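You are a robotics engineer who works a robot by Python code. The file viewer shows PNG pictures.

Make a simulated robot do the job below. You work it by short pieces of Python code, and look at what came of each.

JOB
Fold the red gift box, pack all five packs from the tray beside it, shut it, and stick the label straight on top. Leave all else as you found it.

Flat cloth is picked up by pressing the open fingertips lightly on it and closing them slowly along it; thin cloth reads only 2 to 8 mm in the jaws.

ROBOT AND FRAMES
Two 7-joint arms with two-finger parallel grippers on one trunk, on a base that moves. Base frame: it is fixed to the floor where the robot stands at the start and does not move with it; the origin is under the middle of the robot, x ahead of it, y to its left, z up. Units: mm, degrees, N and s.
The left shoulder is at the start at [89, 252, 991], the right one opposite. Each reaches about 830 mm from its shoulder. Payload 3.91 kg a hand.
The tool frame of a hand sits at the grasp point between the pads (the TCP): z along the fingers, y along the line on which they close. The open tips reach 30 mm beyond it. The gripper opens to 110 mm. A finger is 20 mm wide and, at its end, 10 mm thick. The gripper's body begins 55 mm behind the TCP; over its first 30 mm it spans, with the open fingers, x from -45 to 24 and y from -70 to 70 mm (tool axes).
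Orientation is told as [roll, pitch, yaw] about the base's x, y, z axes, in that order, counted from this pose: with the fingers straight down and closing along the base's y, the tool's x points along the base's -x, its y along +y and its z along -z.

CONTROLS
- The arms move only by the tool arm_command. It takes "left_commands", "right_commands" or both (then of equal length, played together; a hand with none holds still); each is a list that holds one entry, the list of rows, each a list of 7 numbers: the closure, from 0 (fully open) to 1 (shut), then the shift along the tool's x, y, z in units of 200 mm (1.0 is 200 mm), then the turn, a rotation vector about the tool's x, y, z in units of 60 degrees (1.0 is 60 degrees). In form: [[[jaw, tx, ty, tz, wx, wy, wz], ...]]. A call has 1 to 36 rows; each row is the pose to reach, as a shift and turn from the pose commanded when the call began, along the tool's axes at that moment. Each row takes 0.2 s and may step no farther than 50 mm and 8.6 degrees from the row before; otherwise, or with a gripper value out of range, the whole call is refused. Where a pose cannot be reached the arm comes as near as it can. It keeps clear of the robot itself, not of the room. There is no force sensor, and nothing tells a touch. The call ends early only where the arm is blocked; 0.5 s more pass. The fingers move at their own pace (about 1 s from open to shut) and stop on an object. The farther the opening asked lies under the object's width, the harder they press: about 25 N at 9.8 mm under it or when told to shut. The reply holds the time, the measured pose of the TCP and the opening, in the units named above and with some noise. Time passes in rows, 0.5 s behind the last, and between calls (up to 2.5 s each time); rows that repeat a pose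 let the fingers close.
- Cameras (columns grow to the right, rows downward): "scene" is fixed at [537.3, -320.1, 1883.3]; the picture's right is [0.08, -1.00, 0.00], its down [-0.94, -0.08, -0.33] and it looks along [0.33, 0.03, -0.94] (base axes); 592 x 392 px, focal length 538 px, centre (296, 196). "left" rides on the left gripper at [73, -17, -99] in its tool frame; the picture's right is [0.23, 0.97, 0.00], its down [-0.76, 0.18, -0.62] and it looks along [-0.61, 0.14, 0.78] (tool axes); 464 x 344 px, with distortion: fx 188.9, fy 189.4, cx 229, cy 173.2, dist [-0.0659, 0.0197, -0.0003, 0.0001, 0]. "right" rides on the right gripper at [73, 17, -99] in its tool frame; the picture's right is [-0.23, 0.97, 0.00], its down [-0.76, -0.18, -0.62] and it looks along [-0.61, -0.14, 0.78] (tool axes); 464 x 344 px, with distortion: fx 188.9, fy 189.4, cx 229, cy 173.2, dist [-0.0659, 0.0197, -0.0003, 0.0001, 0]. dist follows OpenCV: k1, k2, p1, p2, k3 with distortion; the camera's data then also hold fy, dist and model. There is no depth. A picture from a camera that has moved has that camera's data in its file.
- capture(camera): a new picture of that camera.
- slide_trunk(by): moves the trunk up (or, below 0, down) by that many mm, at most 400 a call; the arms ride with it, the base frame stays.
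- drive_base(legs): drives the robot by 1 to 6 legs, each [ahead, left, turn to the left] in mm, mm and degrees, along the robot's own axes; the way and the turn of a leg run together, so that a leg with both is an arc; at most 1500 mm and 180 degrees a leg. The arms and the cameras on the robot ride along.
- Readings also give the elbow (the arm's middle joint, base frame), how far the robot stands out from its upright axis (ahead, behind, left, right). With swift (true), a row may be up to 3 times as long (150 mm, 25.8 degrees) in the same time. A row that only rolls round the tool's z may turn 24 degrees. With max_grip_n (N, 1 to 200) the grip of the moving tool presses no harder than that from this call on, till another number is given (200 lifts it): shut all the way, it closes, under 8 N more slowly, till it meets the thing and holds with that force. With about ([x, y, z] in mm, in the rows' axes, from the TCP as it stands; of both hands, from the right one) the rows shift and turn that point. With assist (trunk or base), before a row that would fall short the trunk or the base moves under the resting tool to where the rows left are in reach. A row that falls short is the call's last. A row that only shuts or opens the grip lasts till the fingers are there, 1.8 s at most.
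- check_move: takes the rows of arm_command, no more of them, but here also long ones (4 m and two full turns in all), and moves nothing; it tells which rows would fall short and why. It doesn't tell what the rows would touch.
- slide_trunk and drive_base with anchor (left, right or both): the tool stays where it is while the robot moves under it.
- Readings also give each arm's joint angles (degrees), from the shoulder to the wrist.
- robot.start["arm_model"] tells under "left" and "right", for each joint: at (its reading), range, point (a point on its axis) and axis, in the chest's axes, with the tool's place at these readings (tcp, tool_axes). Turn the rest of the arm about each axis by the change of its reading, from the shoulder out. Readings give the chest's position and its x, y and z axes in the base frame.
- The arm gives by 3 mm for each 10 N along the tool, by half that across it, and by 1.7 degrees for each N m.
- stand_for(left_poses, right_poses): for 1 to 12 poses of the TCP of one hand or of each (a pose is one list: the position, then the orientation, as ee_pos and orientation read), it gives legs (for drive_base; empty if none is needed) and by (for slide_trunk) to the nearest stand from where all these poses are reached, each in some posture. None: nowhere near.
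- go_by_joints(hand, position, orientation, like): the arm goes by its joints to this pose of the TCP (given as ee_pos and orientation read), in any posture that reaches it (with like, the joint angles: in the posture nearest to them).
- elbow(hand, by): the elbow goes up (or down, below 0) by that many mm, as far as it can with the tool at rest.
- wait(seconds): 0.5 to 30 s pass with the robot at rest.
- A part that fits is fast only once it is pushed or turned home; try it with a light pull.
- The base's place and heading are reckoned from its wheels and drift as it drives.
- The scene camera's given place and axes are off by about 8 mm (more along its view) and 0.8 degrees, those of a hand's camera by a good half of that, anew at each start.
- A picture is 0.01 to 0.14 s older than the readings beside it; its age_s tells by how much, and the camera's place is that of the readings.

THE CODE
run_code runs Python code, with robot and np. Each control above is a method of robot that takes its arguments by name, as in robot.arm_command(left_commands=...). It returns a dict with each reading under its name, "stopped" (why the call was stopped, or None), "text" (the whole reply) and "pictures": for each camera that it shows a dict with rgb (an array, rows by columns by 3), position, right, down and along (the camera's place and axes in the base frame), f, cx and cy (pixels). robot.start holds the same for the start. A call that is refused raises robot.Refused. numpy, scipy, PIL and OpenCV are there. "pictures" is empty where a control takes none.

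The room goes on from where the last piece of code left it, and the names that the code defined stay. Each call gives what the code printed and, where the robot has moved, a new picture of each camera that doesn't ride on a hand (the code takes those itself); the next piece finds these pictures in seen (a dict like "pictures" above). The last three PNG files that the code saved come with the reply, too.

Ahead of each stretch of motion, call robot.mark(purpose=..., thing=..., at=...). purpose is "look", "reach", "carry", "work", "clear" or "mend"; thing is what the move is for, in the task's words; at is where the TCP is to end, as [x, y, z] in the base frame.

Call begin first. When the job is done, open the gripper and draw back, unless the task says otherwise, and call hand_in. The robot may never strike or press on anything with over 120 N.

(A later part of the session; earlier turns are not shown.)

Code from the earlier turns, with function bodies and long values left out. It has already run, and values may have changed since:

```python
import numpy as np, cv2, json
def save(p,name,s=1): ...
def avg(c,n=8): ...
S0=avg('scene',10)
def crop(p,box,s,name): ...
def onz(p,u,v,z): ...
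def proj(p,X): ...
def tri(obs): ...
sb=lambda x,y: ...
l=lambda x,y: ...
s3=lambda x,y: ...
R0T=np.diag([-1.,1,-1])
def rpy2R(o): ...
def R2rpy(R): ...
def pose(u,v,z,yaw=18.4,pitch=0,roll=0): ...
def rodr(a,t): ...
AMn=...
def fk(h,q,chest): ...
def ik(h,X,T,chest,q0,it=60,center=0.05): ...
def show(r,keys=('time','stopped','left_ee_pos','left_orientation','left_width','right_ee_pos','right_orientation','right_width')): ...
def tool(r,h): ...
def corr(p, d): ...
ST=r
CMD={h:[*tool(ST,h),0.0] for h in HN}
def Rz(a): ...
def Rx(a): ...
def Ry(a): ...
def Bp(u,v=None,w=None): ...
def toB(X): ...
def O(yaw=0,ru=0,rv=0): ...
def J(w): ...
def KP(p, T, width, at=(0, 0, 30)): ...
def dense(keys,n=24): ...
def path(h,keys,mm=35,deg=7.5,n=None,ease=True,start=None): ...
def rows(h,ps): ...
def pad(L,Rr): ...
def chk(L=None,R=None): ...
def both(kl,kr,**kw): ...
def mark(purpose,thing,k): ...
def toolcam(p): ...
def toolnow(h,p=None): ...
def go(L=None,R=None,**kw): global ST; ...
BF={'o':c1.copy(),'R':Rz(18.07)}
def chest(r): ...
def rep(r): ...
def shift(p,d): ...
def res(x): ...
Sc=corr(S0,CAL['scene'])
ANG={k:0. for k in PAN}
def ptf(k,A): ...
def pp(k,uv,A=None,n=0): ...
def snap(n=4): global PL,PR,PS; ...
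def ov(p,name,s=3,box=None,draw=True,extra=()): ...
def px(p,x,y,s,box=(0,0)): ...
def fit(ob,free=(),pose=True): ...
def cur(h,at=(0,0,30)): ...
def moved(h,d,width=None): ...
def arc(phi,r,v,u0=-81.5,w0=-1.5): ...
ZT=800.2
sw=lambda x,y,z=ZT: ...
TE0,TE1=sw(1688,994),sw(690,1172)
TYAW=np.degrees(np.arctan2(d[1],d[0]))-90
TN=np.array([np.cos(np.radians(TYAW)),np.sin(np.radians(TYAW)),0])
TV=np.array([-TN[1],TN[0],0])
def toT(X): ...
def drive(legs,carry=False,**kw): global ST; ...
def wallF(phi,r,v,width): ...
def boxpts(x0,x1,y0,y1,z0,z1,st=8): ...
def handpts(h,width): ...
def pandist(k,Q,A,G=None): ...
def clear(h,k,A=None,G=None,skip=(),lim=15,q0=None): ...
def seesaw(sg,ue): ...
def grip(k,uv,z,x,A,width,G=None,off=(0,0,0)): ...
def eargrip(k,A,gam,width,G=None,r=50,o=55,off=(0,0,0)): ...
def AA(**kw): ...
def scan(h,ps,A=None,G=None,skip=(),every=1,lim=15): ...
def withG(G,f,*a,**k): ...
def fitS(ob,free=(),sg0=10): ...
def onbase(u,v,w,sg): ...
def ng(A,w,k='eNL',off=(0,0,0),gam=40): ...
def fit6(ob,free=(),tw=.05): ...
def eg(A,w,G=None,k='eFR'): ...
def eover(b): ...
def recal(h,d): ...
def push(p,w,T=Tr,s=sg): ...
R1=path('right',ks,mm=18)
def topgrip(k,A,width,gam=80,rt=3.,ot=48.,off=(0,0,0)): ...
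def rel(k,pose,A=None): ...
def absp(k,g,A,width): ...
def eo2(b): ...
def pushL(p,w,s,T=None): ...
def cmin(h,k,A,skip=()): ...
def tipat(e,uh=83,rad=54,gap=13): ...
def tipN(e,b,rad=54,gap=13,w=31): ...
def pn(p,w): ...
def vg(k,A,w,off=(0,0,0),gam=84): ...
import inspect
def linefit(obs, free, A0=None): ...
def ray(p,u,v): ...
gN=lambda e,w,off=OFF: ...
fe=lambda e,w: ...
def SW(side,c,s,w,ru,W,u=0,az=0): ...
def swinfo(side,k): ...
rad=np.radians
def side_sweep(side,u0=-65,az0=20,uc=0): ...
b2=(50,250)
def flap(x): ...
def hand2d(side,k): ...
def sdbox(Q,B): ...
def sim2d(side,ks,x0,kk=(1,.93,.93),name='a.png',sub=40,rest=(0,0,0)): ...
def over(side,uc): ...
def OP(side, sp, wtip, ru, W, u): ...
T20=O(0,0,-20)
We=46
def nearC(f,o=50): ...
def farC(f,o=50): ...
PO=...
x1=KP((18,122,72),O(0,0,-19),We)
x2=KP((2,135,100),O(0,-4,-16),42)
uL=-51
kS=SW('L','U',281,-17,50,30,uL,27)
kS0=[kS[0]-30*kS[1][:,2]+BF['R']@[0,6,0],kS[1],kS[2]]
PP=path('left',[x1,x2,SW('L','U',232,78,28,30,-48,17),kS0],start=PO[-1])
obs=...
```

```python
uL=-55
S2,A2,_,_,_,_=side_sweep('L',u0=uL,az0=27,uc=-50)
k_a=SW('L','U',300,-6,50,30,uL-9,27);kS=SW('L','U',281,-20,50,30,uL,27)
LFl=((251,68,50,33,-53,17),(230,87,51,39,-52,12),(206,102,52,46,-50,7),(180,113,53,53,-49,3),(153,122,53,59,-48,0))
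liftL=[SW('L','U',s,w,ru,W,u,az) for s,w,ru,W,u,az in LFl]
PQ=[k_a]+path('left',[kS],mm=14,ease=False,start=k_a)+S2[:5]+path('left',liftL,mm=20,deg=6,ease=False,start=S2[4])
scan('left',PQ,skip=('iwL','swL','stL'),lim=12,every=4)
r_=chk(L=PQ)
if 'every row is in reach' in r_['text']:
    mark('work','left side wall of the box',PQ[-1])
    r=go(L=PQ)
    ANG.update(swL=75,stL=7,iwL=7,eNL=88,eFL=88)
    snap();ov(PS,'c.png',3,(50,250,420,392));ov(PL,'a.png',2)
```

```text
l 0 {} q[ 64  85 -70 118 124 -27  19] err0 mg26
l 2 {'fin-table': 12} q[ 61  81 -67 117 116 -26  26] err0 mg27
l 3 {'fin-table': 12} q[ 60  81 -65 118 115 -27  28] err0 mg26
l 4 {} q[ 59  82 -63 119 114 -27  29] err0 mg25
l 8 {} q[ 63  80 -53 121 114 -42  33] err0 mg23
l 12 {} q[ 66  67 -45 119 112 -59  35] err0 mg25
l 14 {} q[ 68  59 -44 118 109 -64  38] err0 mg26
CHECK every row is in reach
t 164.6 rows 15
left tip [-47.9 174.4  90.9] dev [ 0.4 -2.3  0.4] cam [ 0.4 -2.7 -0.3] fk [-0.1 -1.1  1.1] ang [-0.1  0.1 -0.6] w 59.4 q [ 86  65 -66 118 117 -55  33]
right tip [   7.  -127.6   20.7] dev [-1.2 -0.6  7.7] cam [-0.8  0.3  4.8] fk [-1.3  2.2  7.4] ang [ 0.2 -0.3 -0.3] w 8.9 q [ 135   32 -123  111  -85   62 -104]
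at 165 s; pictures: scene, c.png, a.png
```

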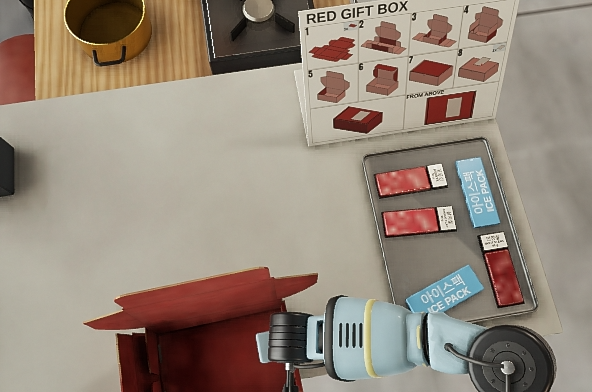

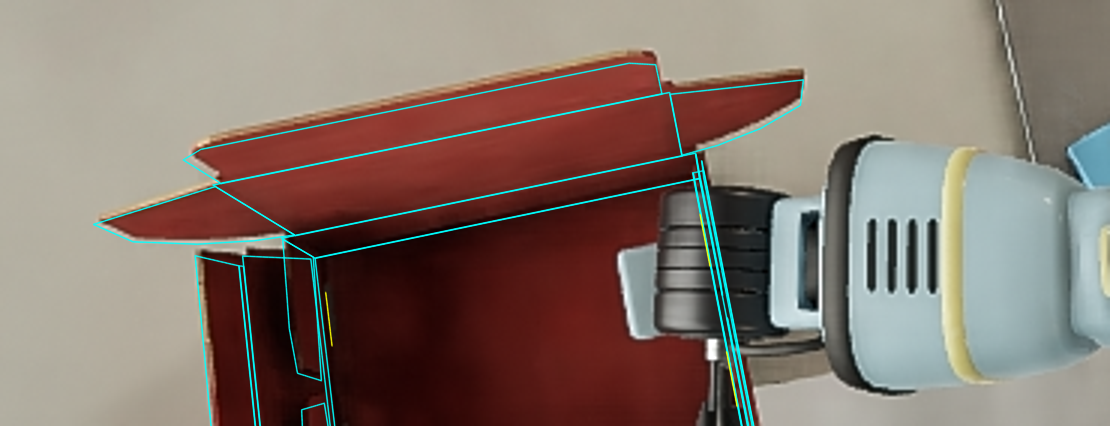

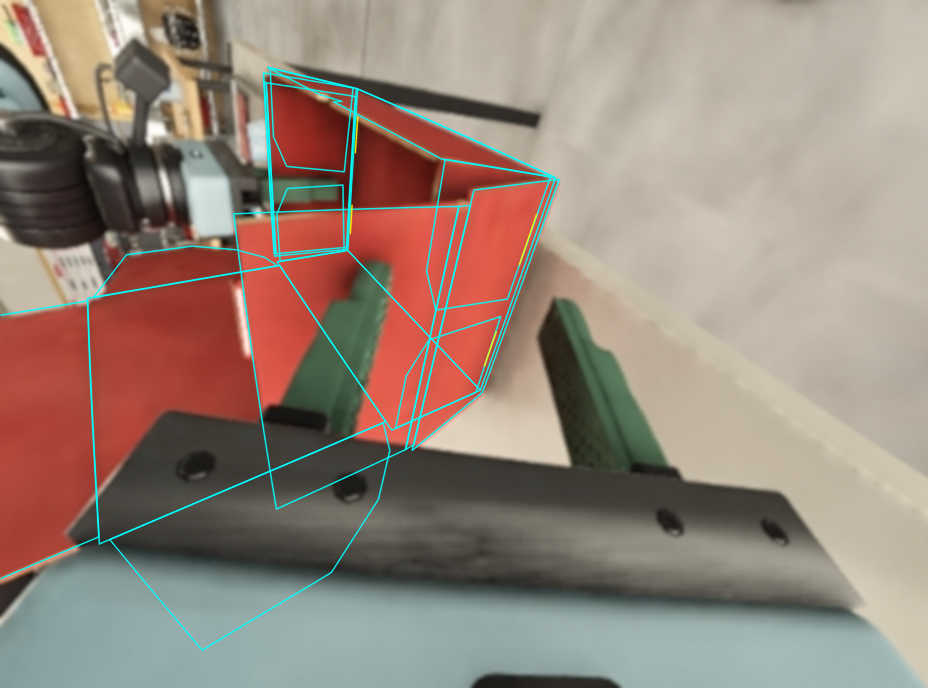

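```python
recal('left',(.3,-2.1,.3))
uc=-46
LG=[SW('L','U',s,w,ru,W,uc) for s,w,ru,W in ((140,129,53,63),(126,136,53,63),(111,140,52,67),(98,137,51,67),(87,130,50,67))]
PF=path('left',LG,mm=15,deg=5,ease=False)
OV=[SW('L','O',129,wo,ru,W,uc) for wo,ru,W in ((68,46,63),(65,40,63),(64,33,59),(63,26,59),(63,19,59),(63,12,55),(61,5,55),(57,1,55),(49,0,51))]
DS=[OP('L',129.3,w,ru,W,uc) for w,ru,W in ((38,-1,51),(25,-2.5,48),(13,-4,45),(5,-4,45))]
print([swinfo('L',k)['I'] for k in DS])
PR_=PF+OV+DS
scan('left',PR_,A=AA(swL=90,stL=90,iwL=60,eNL=90,eFL=90),skip=('iwL','swL','stL','eNL'),lim=10,every=4)
r_=chk(L=PR_)
if 'every row is in reach' in r_['text']:
    mark('work','left inner wall of the box',PR_[-1])
    r=go(L=PR_)
    ANG.update(swL=90,stL=80,iwL=77,eNL=90,eFL=90)
    snap();ov(PS,'c.png',3,(50,250,420,392));ov(PL,'a.png',2)
```

```text
[[-46, 79, 38], [-46, 84, 25], [-46, 89, 13], [-46, 89, 5]]
l 0 {} q[ 85  63 -64 118 114 -55  37] err0 mg26
l 4 {} q[ 85  54 -62 120 102 -57  51] err0 mg24
l 8 {} q[ 99  43 -74 120  87 -75  71] err0 mg24
l 12 {} q[119  28 -96 115  88 -84  84] err0 mg29
l 16 {} q[ 117   25 -102  112   84  -83   85] err0 mg32
l 17 {'fin-table': 7, 'fin-base': 4, 'body-stL': 8} q[ 116   25 -102  112   82  -83   85] err0 mg32
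CHECK every row is in reach
t 168.5 rows 18
left tip [-47.4 111.7   7.7] dev [-1.4 -0.1  1.1] cam [-1.2 -0.1 -0.2] fk [-1.4  0.5  0.1] ang [-0.1  0.  -0.7] w 44.7 q [110  27 -94 113  79 -89  84]
right tip [   7.4 -126.3   19.7] dev [-0.7  0.6  6.7] cam [-0.7  0.3  4.8] fk [0.2 0.5 6.7] ang [ 0.2 -0.3 -0.2] w 8.9 q [ 136   32 -123  111  -85   62 -104]
at 169 s; pictures: scene, c.png, a.png
```

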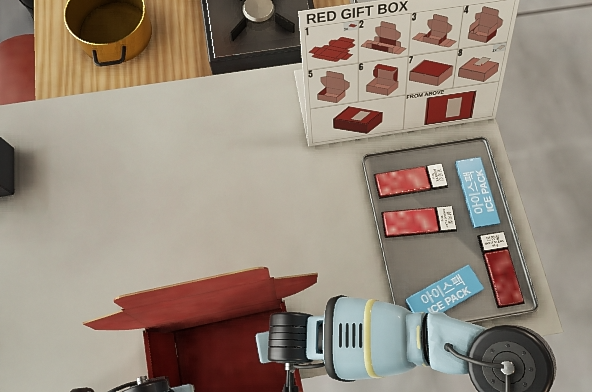

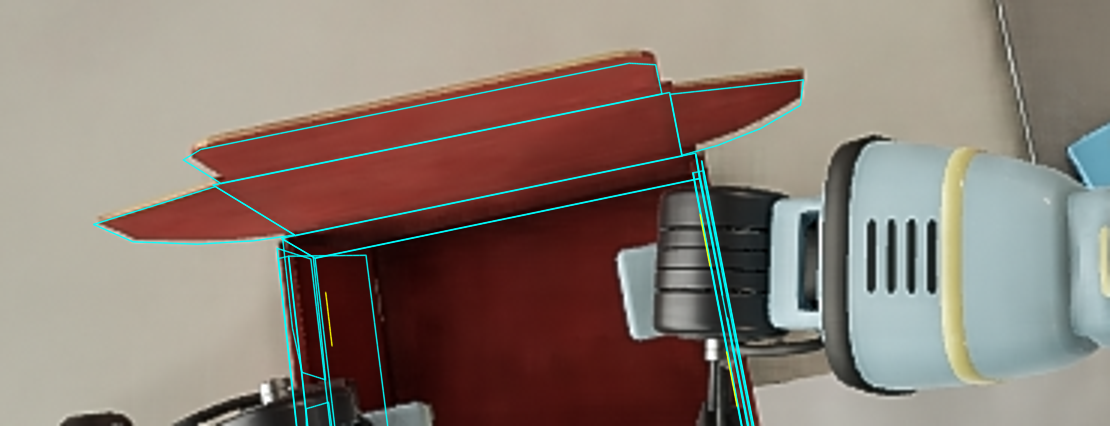

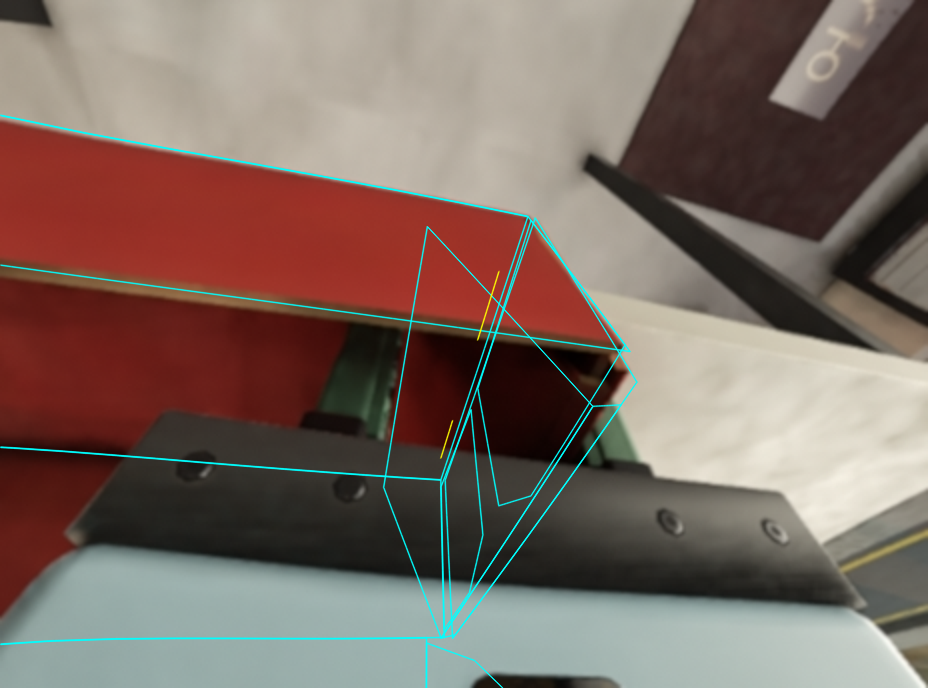

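```python
PJ=[OP('L',129.3,4,-4,W,uc) for W in (36,28,21,16)]
PJ.append([PJ[-1][0],PJ[-1][1],1.0])
mark('work','tabs of the left inner wall',PJ[-1])
r=go(L=PJ)
ANG.update(stL=90,iwL=90)
snap(8);ov(PS,'c.png',3,(50,250,420,392))
q=dict(PL);q['rgb']=np.clip((PL['rgb']/255.)**.55*255,0,255).astype(np.uint8)
ov(q,'a.png',6,(180,100,350,250),draw=False)
```

```text
t 170.1 rows 5
left tip [-46.2 124.    7.6] dev [-0.2 -1.3  3.1] cam [-1.  -0.8  2.7] fk [-0.7 -0.4  3.1] ang [-2.4  0.1 -0.1] w 9.7 q [109  30 -94 115  78 -87  82]
right tip [   7.5 -126.6   19.6] dev [-0.7  0.4  6.6] cam [ 0.  -0.6  5.7] fk [0.2 0.5 6.8] ang [ 0.2 -0.3 -0.3] w 8.9 q [ 136   32 -123  111  -85   62 -104]
at 170 s; pictures: scene, c.png, a.png
```

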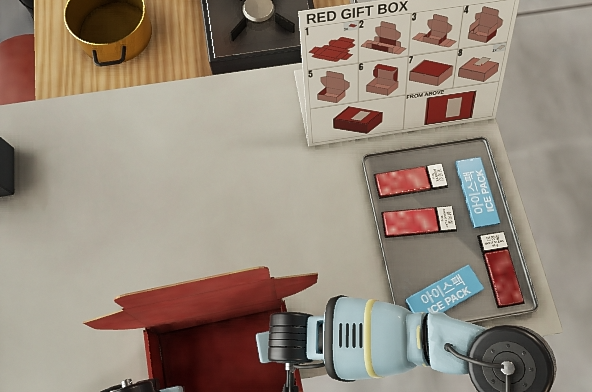

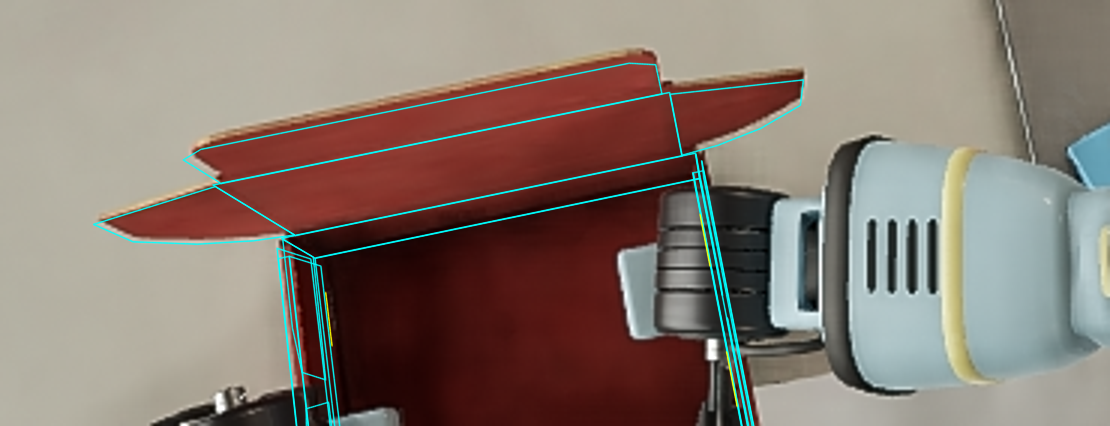

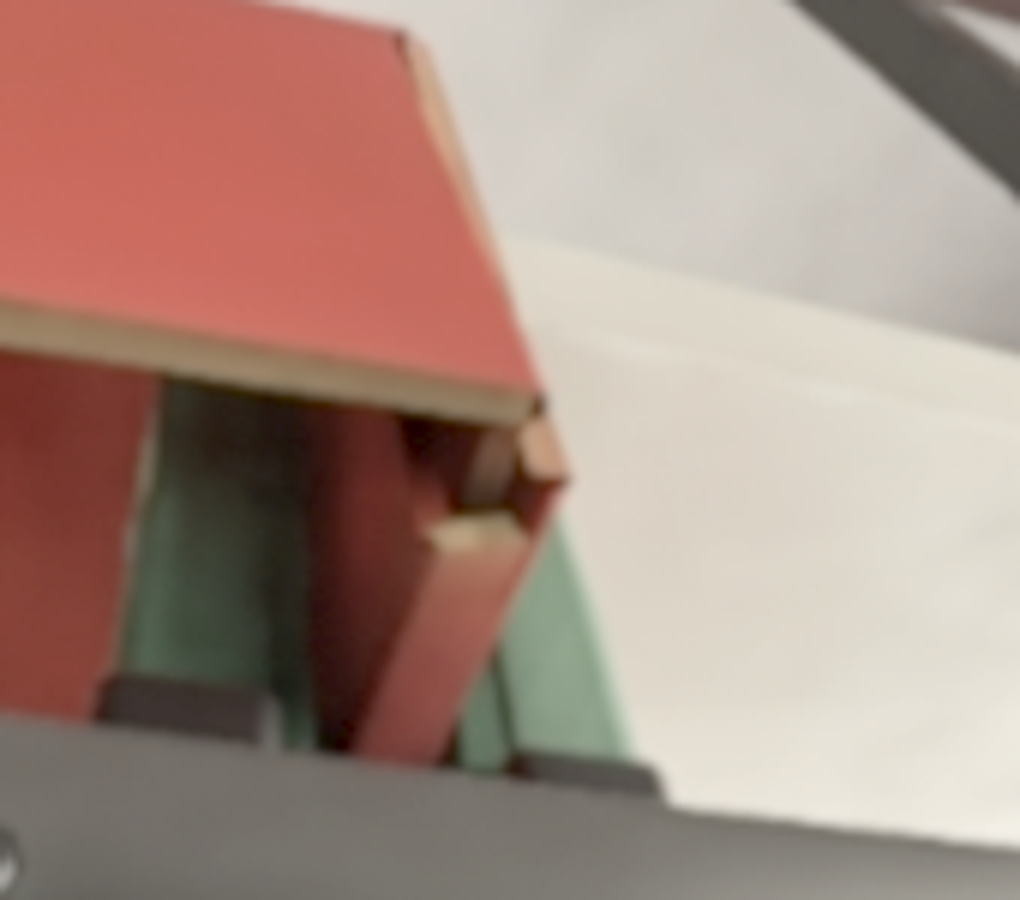

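```python
PK=[KP((uc,124,w),O(0,ru,0),0) for w,ru in ((4,1.5),(0,0),(-4,0),(-8.5,0))]
mark('work','tabs of the left inner wall',PK[-1])
r=go(L=PK)
snap(8);ov(PS,'c.png',3,(50,250,420,392))
q=dict(PL);q['rgb']=np.clip((PL['rgb']/255.)**.55*255,0,255).astype(np.uint8)
ov(q,'a.png',6,(180,100,350,250),draw=False,extra=[((-78,140,81),(-78,105,81))])
```

```text
t 171.3 rows 4
left tip [-45.2 124.6   5.2] dev [ 0.4  0.7 13.7] cam [-0.4 -1.2 12.6] fk [-0.2 -0.  13.9] ang [-0.1 -0.9 -0.1] w 9.5 q [109  32 -94 115  78 -85  81]
right tip [   7.4 -126.5   19.6] dev [-0.8  0.4  6.6] cam [-0.  -0.6  5.7] fk [-0.3  0.6  7.5] ang [ 0.2 -0.4 -0.4] w 8.9 q [ 135   32 -123  110  -85   62 -104]
at 171 s; pictures: scene, c.png, a.png
```

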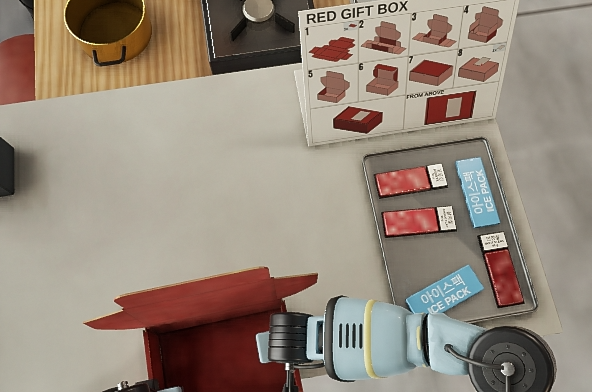

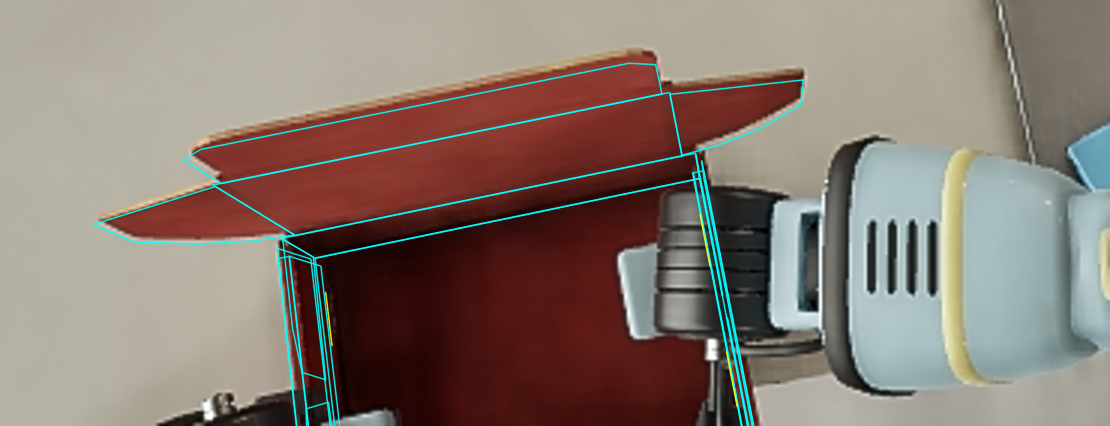

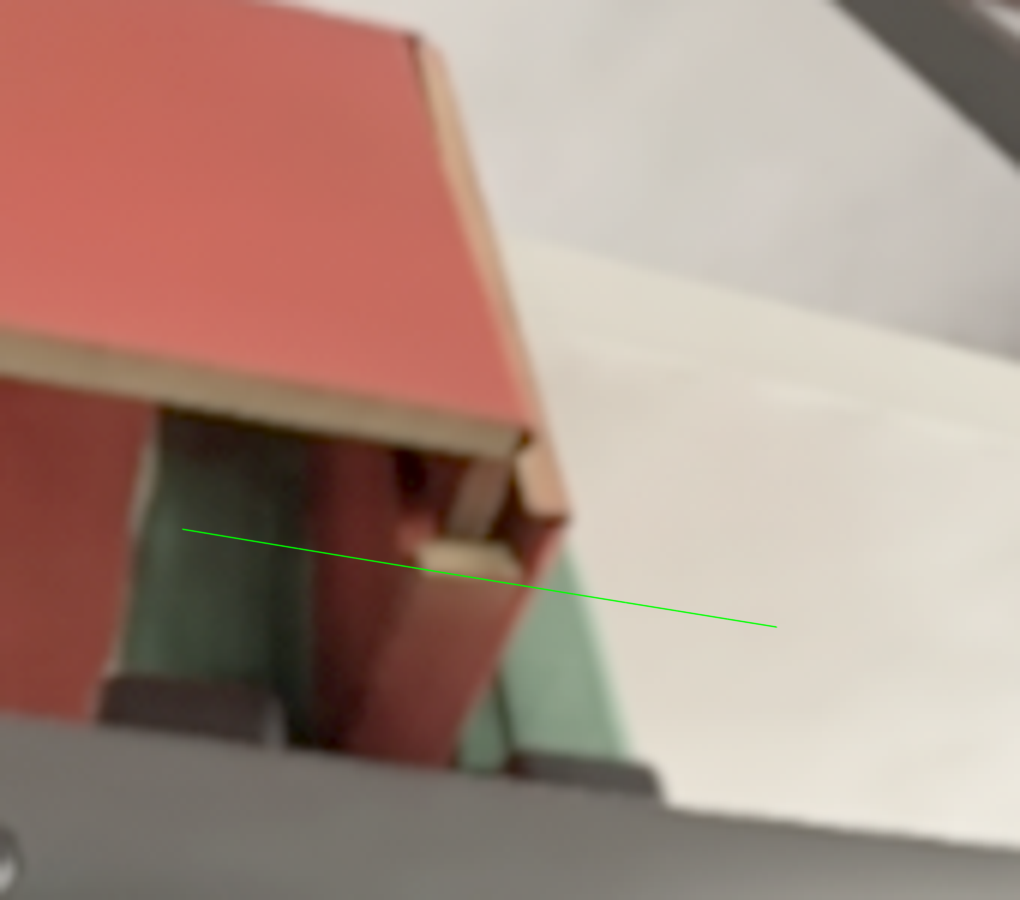

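```python
PL_=[KP((uc,124.3,w),O(),W) for w,W in ((-2,0),(4,0),(5,14),(8,22),(24,26),(44,26))]
mark('clear','left inner wall of the box',PL_[-1])
r=go(L=PL_)
snap(8)
q=dict(PL);q['rgb']=np.clip((PL['rgb']/255.)**.5*255,0,255).astype(np.uint8)
ov(q,'a.png',6,(170,70,340,240),draw=False);ov(PS,'c.png',5,(340,120,560,345),draw=False)
```

```text
t 173.3 rows 6
left tip [-45.4 124.5  45. ] dev [0.4 0.2 1. ] cam [-0.5 -1.  -0.4] fk [-0.2  0.2  0.7] ang [-0.  -0.3 -0.4] w 26.0 q [112  32 -90 116  83 -89  81]
right tip [   7.4 -126.4   19.6] dev [-0.8  0.5  6.6] cam [-0.  -0.5  5.7] fk [-0.7  0.6  7.3] ang [ 0.2 -0.3 -0.3] w 8.9 q [ 136   32 -123  111  -85   62 -104]
at 173 s; pictures: scene, a.png, c.png
```

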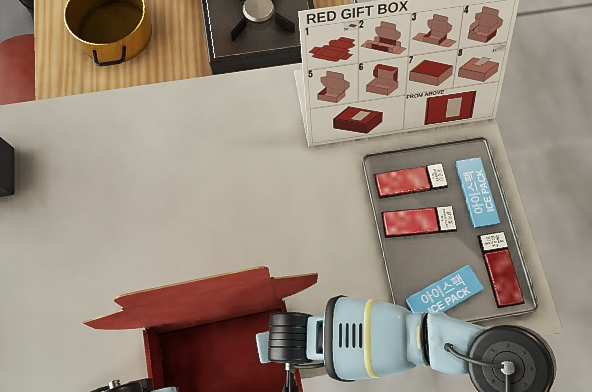

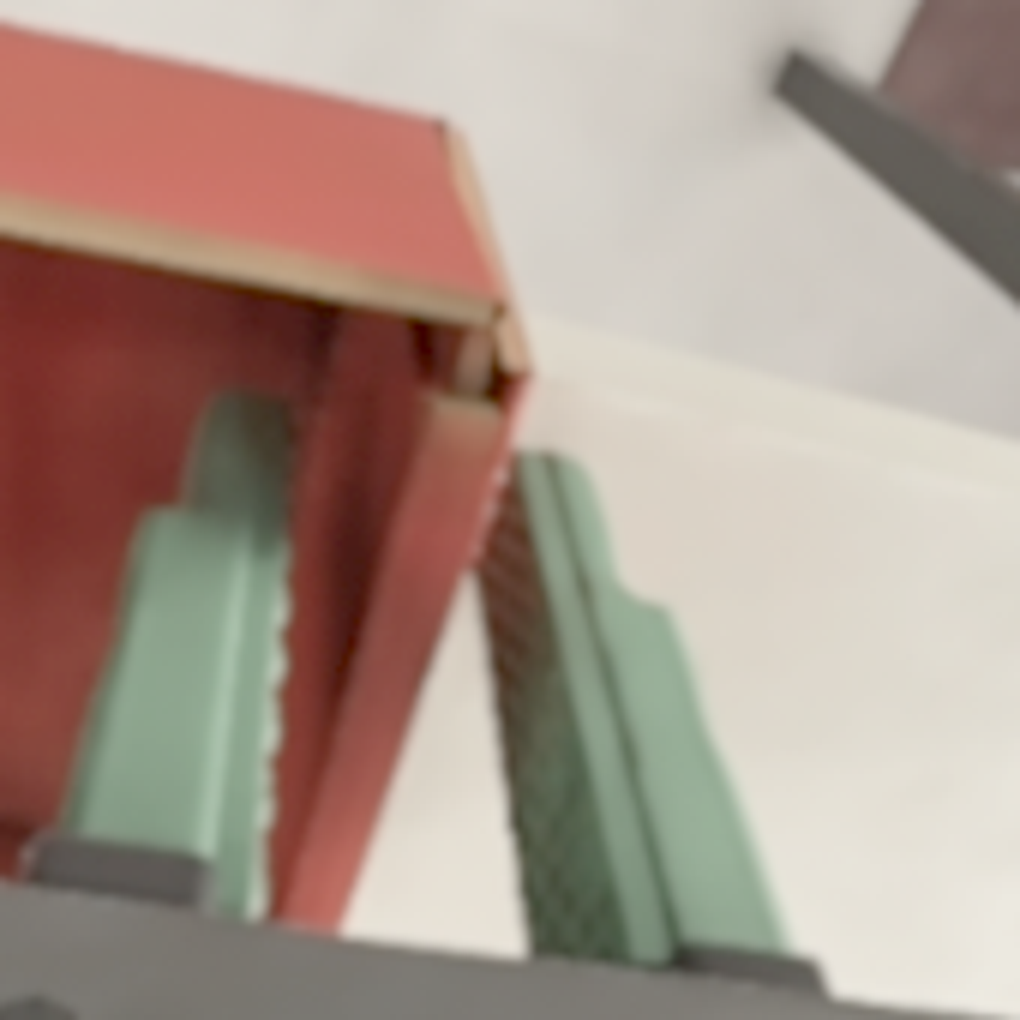

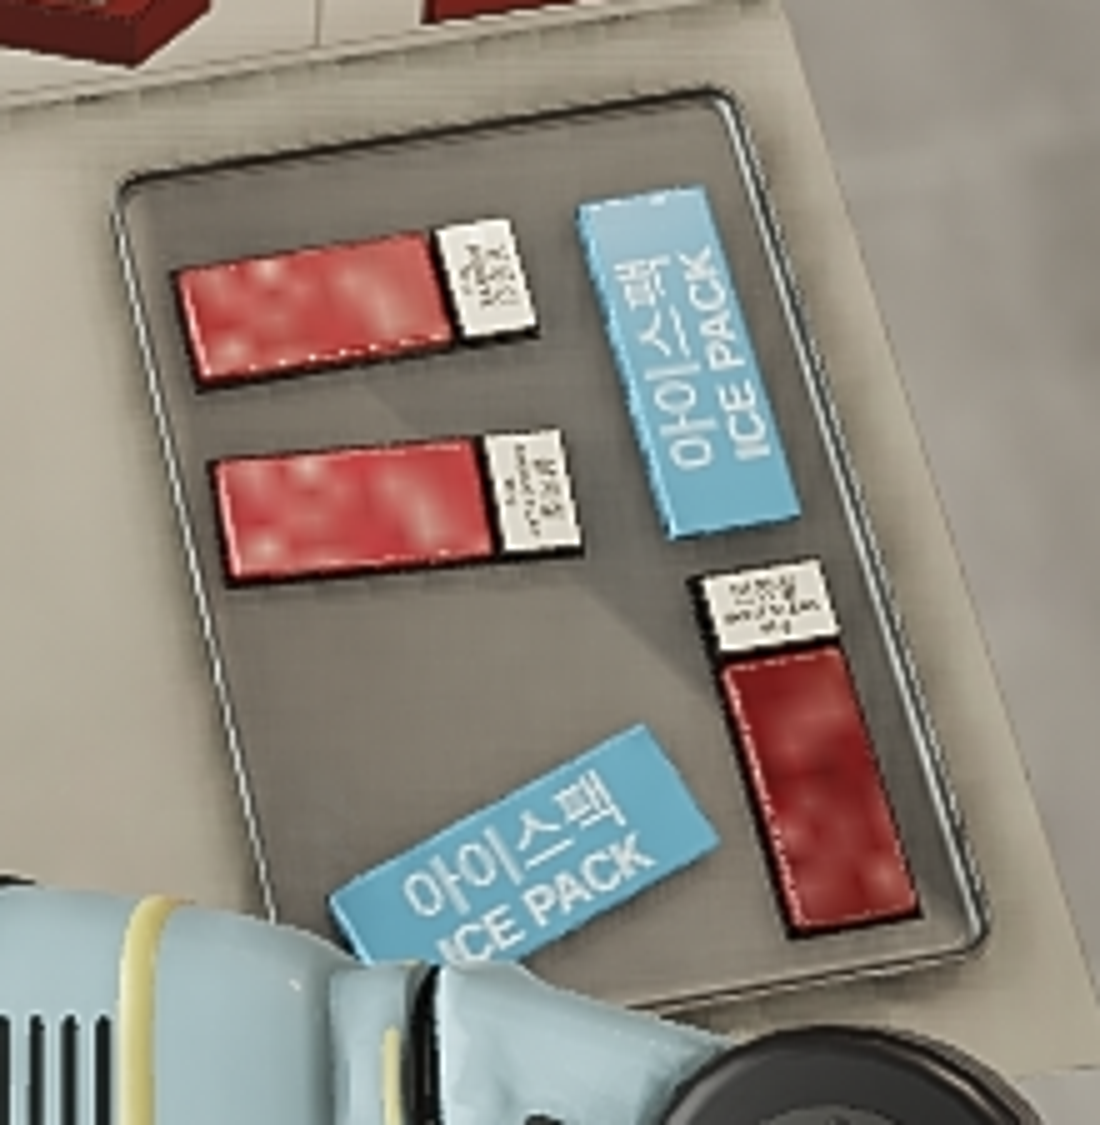

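```python
snap(16)
ov(PS,'c.png',9,(440,150,535,265),draw=False)
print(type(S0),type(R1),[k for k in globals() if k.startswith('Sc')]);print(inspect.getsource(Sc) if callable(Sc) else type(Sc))
q=dict(PR);q['rgb']=np.clip((PR['rgb']/255.)**.9*255,0,255).astype(np.uint8)
ov(q,'b.png',7,(0,140,120,300),draw=False)
print(toT(PS['position']))
```

```text
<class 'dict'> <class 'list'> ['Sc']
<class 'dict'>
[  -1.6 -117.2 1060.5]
at 173 s; pictures: c.png, b.png
```

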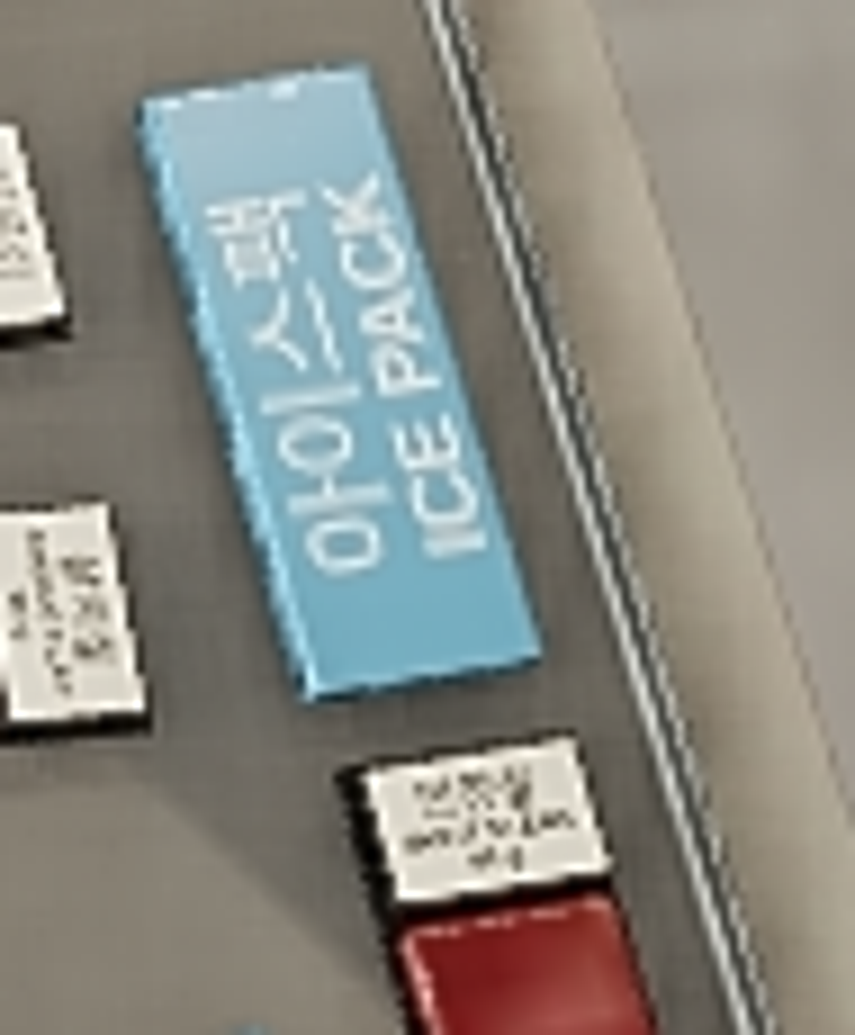

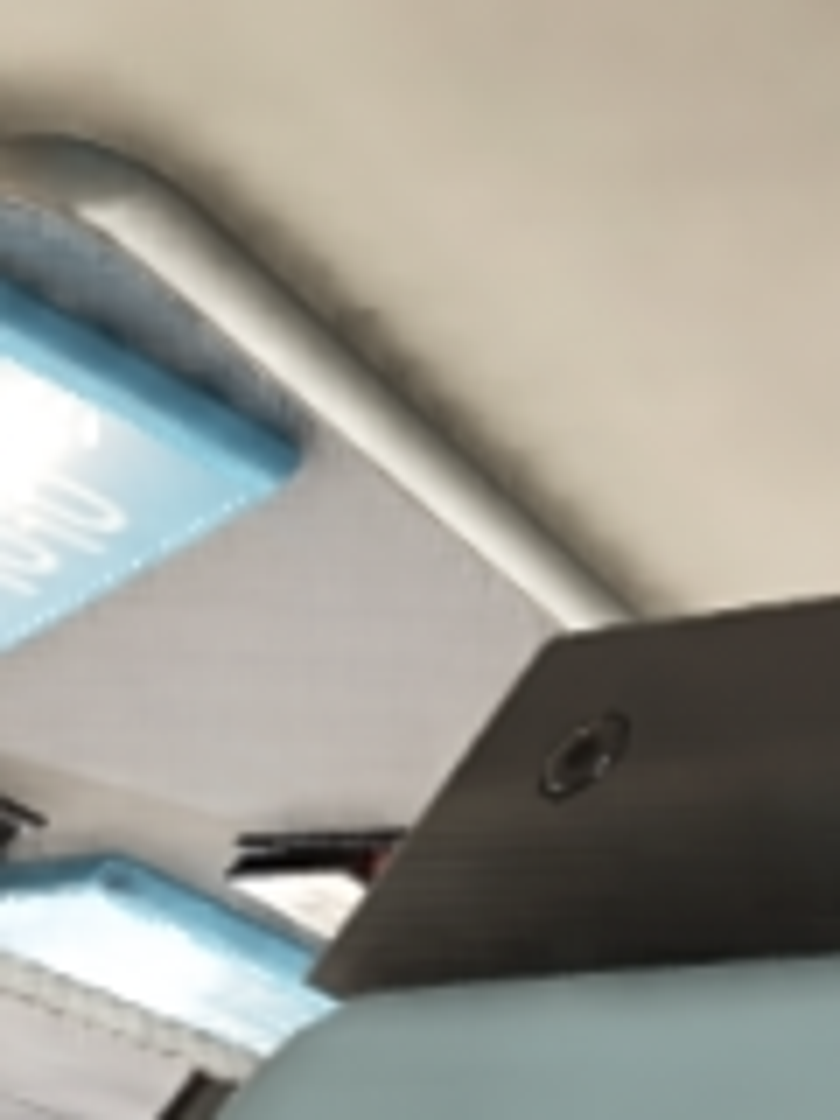

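```python
bp=(340,120)
PK0={'m1':[(171,268),(509,216),(539,329),(196,384)],'m2':[(207,461),(560,427),(585,547),(226,582)],'iF':[(581,207),(704,185),(801,516),(676,536)],'m3':[(699,575),(823,557),(922,911),(796,934)],'iN':[(331,897),(641,724),(720,843)]}
for k,c in PK0.items():
    X=np.array([onz(*px(PS,x,y,5,bp),ZT+15) for x,y in c])
    if len(X)==3: X=np.r_[X,[X[0]+X[2]-X[1]]]
    e=np.roll(X,-1,0)-X;L=np.linalg.norm(e,axis=1);i=0 if L[0]>L[1] else 1;d=e[i]-e[i+2]
    print(k,'sides',L.round(1),'centre',X.mean(0).round(1),'T',toT(X.mean(0)).round(),'dir',round(np.degrees(np.arctan2(d[1],d[0]))-TYAW,1))
# thickness of the near ice pack from the right camera: top and bottom of its corner
o,d1=ray(*px(PR,287,482,7,(0,140)));o,d2=ray(*px(PR,301,457,7,(0,140)))
Xb=o+d2*(ZT+1.5-o[2])/d2[2];s=np.linalg.norm((Xb-o)[:2])/np.linalg.norm(d1[:2]);print('bottom',Xb,'top',o+d1*s)
print(onz(*px(PS,331,897,5,bp),ZT+15))
print(toT(BF['o']),ST['robot x, y, heading'],toT(np.r_[ST['robot x, y, heading'][:2],0]))
```

```text
m1 sides [145.2  51.1 145.4  51.7] centre [ 953.3 -531.8  815.2] T [ 347. -424.   15.] dir -90.0
m2 sides [146.   51.1 146.3  51. ] centre [ 865.7 -548.8  815.2] T [ 257. -420.   15.] dir -93.8
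iF sides [ 53.9 146.9  52.3 145.5] centre [ 938.1 -670.1  815.2] T [ 299. -555.   15.] dir -180.2
m3 sides [ 51.4 142.6  50.6 144. ] centre [ 781.1 -711.7  815.2] T [ 136. -557.   15.] dir -181.1
iN sides [143.8  53.5 143.8  53.5] centre [ 721.7 -599.8  815.2] T [ 105. -434.   15.] dir -71.5
bottom [ 706.7 -532.1  801.7] top [ 707.6 -531.4  806.5]
[ 705.5 -524.4  815.2]
[44.1  1.1  3. ] [111.8, -314.2, 18.8] [-418.1  -10.9 -800.2]
at 173 s; pictures: none, as the robot has not moved
```

```python
print(AMn['right']['rg'].T,AMn['left']['rg'].T)
PKS={}
for k,c in PK0.items():
    X=np.array([onz(*px(PS,x,y,5,bp),ZT+14) for x,y in c])
    if len(X)==3: X=np.r_[X,[X[0]+X[2]-X[1]]]
    e=np.roll(X,-1,0)-X;L=np.linalg.norm(e,axis=1);i=0 if L[0]>L[1] else 1;d=e[i]-e[i+2];a=np.degrees(np.arctan2(d[1],d[0]))
    PKS[k]=[X.mean(0)[:2],(a+120)%180-120]
print(PKS)
def pickpose(k,h,W):
    c,a=PKS[k];T=Rz(a)@R0T;return [np.r_[c,ZT+h]-30*T[:,2],T,J(W)]
def wingpose(side,A,W,gam=30,a=112,d=45,flip=False,off=(0,0,0)):
    sv=1 if side=='L' else -1;c_,s_=np.cos(rad(gam)),np.sin(rad(gam));z=np.array([-c_,-sv*s_]);x=np.array([-s_,sv*c_])*(-1 if flip else 1)
    k=grip('w'+side,np.array([161+a,sv*(116+d)])-30*z,z,x,A,W,None,off);return k
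def tuckpose(A,W,v=-20,dep=45,off=(0,0,0),sx=1):
    return grip('tuck',(389-dep+30,v),(-1,0),(0,sx),A,W,None,off)
```

```text
[[ -66.  -23. -147.    2. -164. -115. -172.]
 [ 170.  147.  147.  144.  164.  115.  172.]] [[ -66.  -23. -147.    2. -164. -115. -172.]
 [ 170.  147.  147.  144.  164.  115.  172.]]
{'m1': [array([ 953.7, -532. ]), np.float64(-76.15579361165092)], 'm2': [array([ 866., -549.]), np.float64(-79.8814800407317)], 'iF': [array([ 938.4, -670.4]), np.float64(13.721432738401944)], 'm3': [array([ 781.3, -712.1]), np.float64(12.783549008091455)], 'iN': [array([ 721.9, -600. ]), np.float64(-57.58452715592764)]}
at 173 s; pictures: none, as the robot has not moved
```

```python
BFsave=dict(o=BF['o'].copy(),R=BF['R'].copy())
def setbox(n,v,yaw): BF['o']=TE1+n*TN+v*TV;BF['o'][2]=803.2;BF['R']=Rz(yaw)
def track(h,ks,ch,q0):
    q=np.array(q0,float);w=(0,99);D=dense(ks,10);qs=[]
    for k in D:
        q,e,a,mg,el=ik(h,k[0],k[1],ch,q,it=25);w=(max(w[0],e+a),min(w[1],mg));qs.append(q.round().astype(int))
    return round(w[0],1),round(w[1]),qs[0],qs[-1]
A0=AA(back=87,lid=0,tuck=0,wL=0,wR=0)
def A1(**k): A=dict(A0);A.update(k);return A
for D,sd,n in ((130,0,255),(170,-30,270),(170,-30,220)):
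    hd=rad(ST['robot x, y, heading'][2]);cp,cR=chest(ST);ch=(cp+[D*np.cos(hd)-sd*np.sin(hd),D*np.sin(hd)+sd*np.cos(hd),0],cR)
    setbox(n,10,16);print('== D',D,sd,'n',n)
    qr=ST['right_joint angles'];ql=ST['left_joint angles']
    home=KP((0,-124,100),O(),50);homeL=KP((-100,200,150),O(),50)
    for k in PKS: print(k,track('right',[home,pickpose(k,100,60),pickpose(k,3,60)],ch,qr))
    print('place',track('right',[home,KP((3,68,100),O(),60),KP((3,68,2),O(),60)],ch,qr))
    print('tuck',track('right',[home,tuckpose(A0,20,off=(0,0,-60))]+[tuckpose(A1(tuck=t),0) for t in (0,30,60,80)],ch,qr))
    print('wR',track('right',[home,tuckpose(A0,20)]+[wingpose('R',A1(wR=t),0,flip=True) for t in (0,45,92)]+[wingpose('R',A1(wR=92,lid=l),0,flip=True) for l in (20,42)],ch,qr))
    print('wL',track('left',[homeL]+[wingpose('L',A1(wL=t),0) for t in (0,45,92)]+[wingpose('L',A1(wL=92,lid=l),0) for l in (20,42)],ch,ql))
BF.update(o=BFsave['o'].copy(),R=BFsave['R'].copy())
```

```text
== D 130 0 n 255
m1 (np.float64(0.0), 27, array([ 134,   32, -109,   94,  -78,   78, -118]), array([111,  51, -93,  60, -90,  79, -76]))
m2 (np.float64(0.0), 26, array([ 134,   32, -109,   94,  -78,   78, -118]), array([108,  68, -91,  89, -94,  79, -60]))
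iF (np.float64(19.2), 0, array([ 134,   32, -109,   94,  -78,   78, -118]), array([ 106,   66,  -86,   62,  -94,   79, -172]))
m3 (np.float64(0.0), 2, array([ 134,   32, -109,   94,  -78,   78, -118]), array([  47,   94,  -38,   97,  -88,   70, -170]))
iN (np.float64(0.0), 21, array([ 134,   32, -109,   94,  -78,   78, -118]), array([ 91,  92, -80, 120, -98,  75, -75]))
place (np.float64(0.0), 25, array([ 134,   32, -109,   94,  -78,   78, -118]), array([ 114,    2,  -99,   67,  -91,   80, -111]))
tuck (np.float64(11.3), 6, array([ 134,   32, -109,   94,  -78,   78, -118]), array([ 153,   11, -129,  117, -148,   80,   39]))
wR (np.float64(0.0), 5, array([ 134,   32, -109,   94,  -78,   78, -118]), array([ 147,   20, -140,  138, -159,   91,  141]))
wL (np.float64(0.0), 13, array([130,  42, -93, 114, 100, -91,  69]), array([ 121,   26, -112,  131,   12,  -97,  113]))
== D 170 -30 n 270
m1 (np.float64(0.0), 27, array([ 134,   30, -109,   99,  -78,   77, -112]), array([110,  58, -93,  78, -92,  79, -66]))
m2 (np.float64(0.0), 26, array([ 134,   30, -109,   99,  -78,   77, -112]), array([107,  72, -90, 101, -96,  79, -52]))
iF (np.float64(0.4), 0, array([ 134,   30, -109,   99,  -78,   77, -112]), array([ 110,   72,  -94,   74,  -89,   77, -172]))
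m3 (np.float64(0.0), 7, array([ 134,   30, -109,   99,  -78,   77, -112]), array([  65,  101,  -60,  109,  -89,   65, -164]))
iN (np.float64(0.0), 11, array([ 134,   30, -109,   99,  -78,   77, -112]), array([  87,   96,  -78,  130, -101,   72,  -67]))
place (np.float64(0.0), 22, array([ 134,   30, -109,   99,  -78,   77, -112]), array([ 114,   -1,  -99,   69,  -92,   80, -106]))
tuck (np.float64(2.1), 6, array([ 134,   30, -109,   99,  -78,   77, -112]), array([ 153,    7, -125,  118, -145,   85,   40]))
wR (np.float64(0.0), 5, array([ 134,   30, -109,   99,  -78,   77, -112]), array([ 145,   13, -136,  139, -154,   97,  145]))
wL (np.float64(0.0), 6, array([131,  48, -93, 121, 100, -91,  70]), array([ 124,   30, -117,  138,   11,  -99,  116]))
== D 170 -30 n 220
m1 (np.float64(0.0), 27, array([ 135,   33, -108,  110,  -80,   77, -103]), array([110,  58, -93,  78, -92,  79, -66]))
m2 (np.float64(0.0), 25, array([ 135,   33, -108,  110,  -80,   77, -103]), array([107,  72, -90, 101, -96,  79, -52]))
iF (np.float64(0.4), 0, array([ 135,   33, -108,  110,  -80,   77, -103]), array([ 110,   72,  -94,   74,  -89,   77, -172]))
m3 (np.float64(0.0), 7, array([ 135,   33, -108,  110,  -80,   77, -103]), array([  65,  101,  -60,  109,  -89,   65, -164]))
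iN (np.float64(0.0), 10, array([ 135,   33, -108,  110,  -80,   77, -103]), array([  86,   96,  -78,  130, -101,   72,  -67]))
place (np.float64(0.0), 24, array([ 135,   33, -108,  110,  -80,   77, -103]), array([ 115,    1, -100,   82,  -93,   79,  -96]))
tuck (np.float64(0.0), 16, array([ 135,   33, -108,  110,  -80,   77, -103]), array([ 153,    6, -121,  125, -142,   94,   42]))
wR (np.float64(12.5), 0, array([ 135,   33, -108,  110,  -80,   77, -103]), array([ 145,    6, -135,  144, -148,  106,  153]))
wL (np.float64(13.2), 0, array([131,  52, -92, 131, 101, -91,  76]), array([ 139,   16, -132,  144,   20, -104,  139]))
at 173 s; pictures: none, as the robot has not moved
```

```python
c=CMD['right']
Rk=[moved('right',(0,0,4)),moved('right',(0,0,7.3)),moved('right',(0,0,7.6))]
Rk+=path('right',[moved('right',(92,0,7.8))],mm=14,start=Rk[-1])
l1=KP((uc,124.5,100),O(),26)
Lk=path('left',[l1],mm=24,ease=False)
Lk+=path('left',[KP((-40,170,140),O(0,0,-10),26),KP((0,270,170),O(12,0,-35),26)],start=l1,n=len(Rk)-len(Lk))
print(len(Rk),len(Lk))
r_=chk(L=Lk,R=Rk)
if 'every row is in reach' in r_['text']:
    mark('carry','red gift box',Rk[-1])
    go(L=Lk,R=Rk)
    BF['o']=Bp(92,0,0)
    snap(8);ov(PS,'c.png',2);ov(PL,'a.png',2,draw=False)
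```

```text
11 11
CHECK every row is in reach
t 176.0 rows 11
left tip [ -0.3 270.1 168.2] dev [-0.3  0.2 -1.8] cam [ 1.3  1.  -2.3] fk [-0.2  0.9 -1. ] ang [ 0.  -0.1 -0.6] w 26.0 q [118  64 -82 138  62 -84  84]
right tip [  99.2 -126.3   22.8] dev [-0.7  0.9  2. ] cam [-0.3 -0.1  0. ] fk [-1.1  0.6  1.6] ang [-0.3  0.1 -0.3] w 8.9 q [ 130   27 -119   88  -78   67 -121]
at 176 s; pictures: scene, c.png, a.png
```

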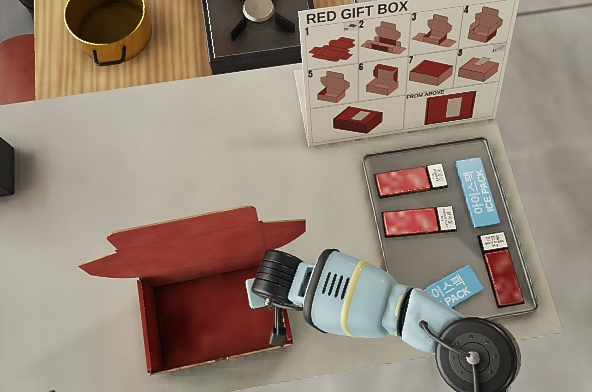

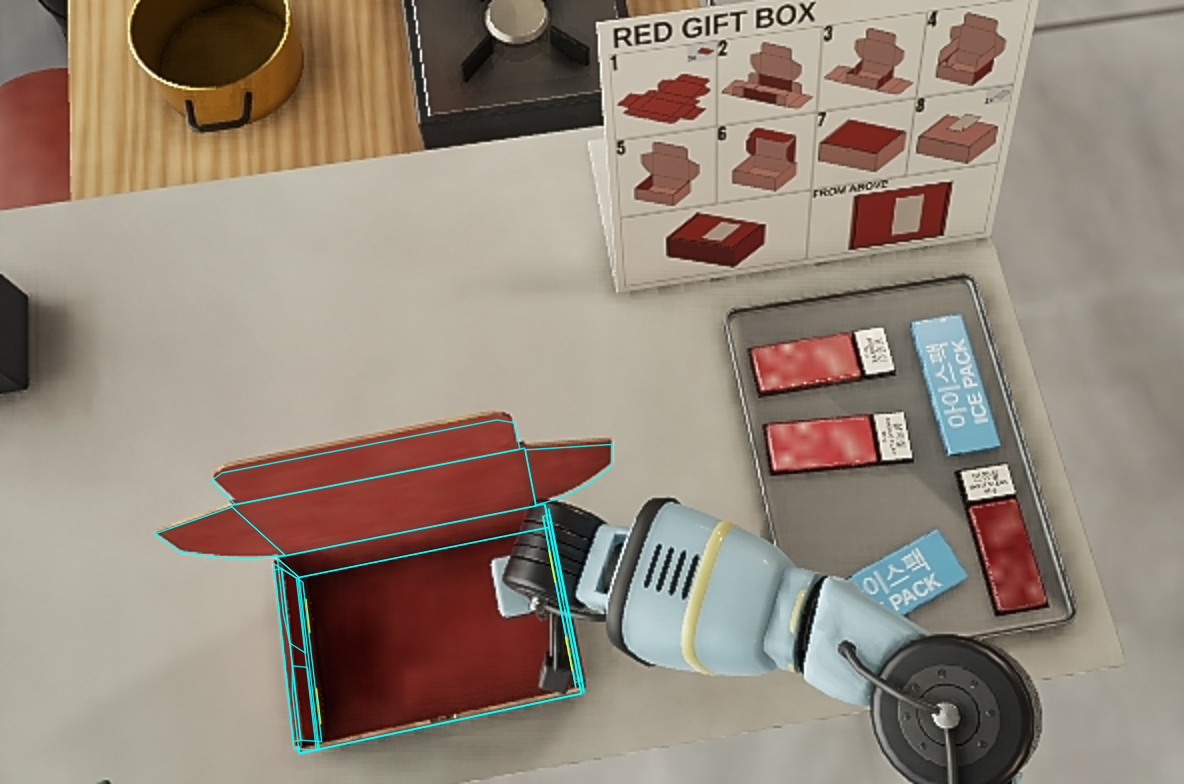

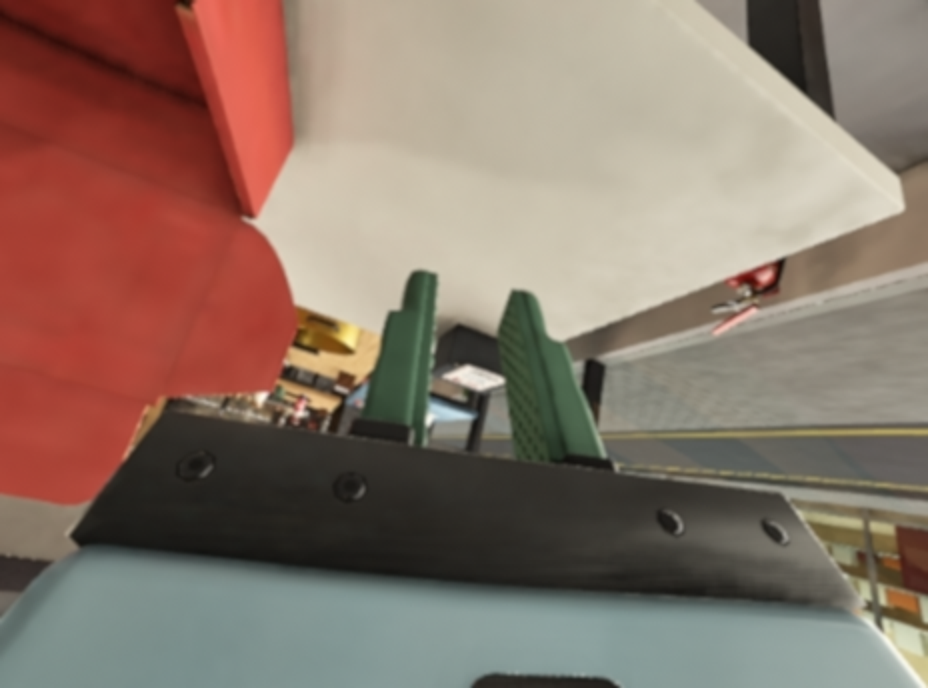

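```python
snap(16)
ov(PL,'a.png',14,(205,150,275,215),draw=False);ov(PS,'c.png',8,(0,120,50,215),draw=False)
for n,p in (('near right bottom',(229,162)),('left bottom',(250,169))):
    print(n,toT(onz(PL,*p,ZT)))
for p in ((14,194),(14,148),(0,137),(0,197)):
    print(p,toT(onz(PS,*p,ZT)),toT(onz(PS,*p,ZT+80)))
```

```text
near right bottom [467.3 397.6   0. ]
left bottom [456.8 471.9   0. ]
(14, 194) [454.9 392.1   0. ] [420.4 353.7  80. ]
(14, 148) [560.4 392.1   0. ] [518.  353.6  80. ]
(0, 137) [591.4 421.7   0. ] [546.7 381.   80. ]
(0, 197) [452.9 420.6   0. ] [418.7 380.   80. ]
at 176 s; pictures: a.png, c.png
```

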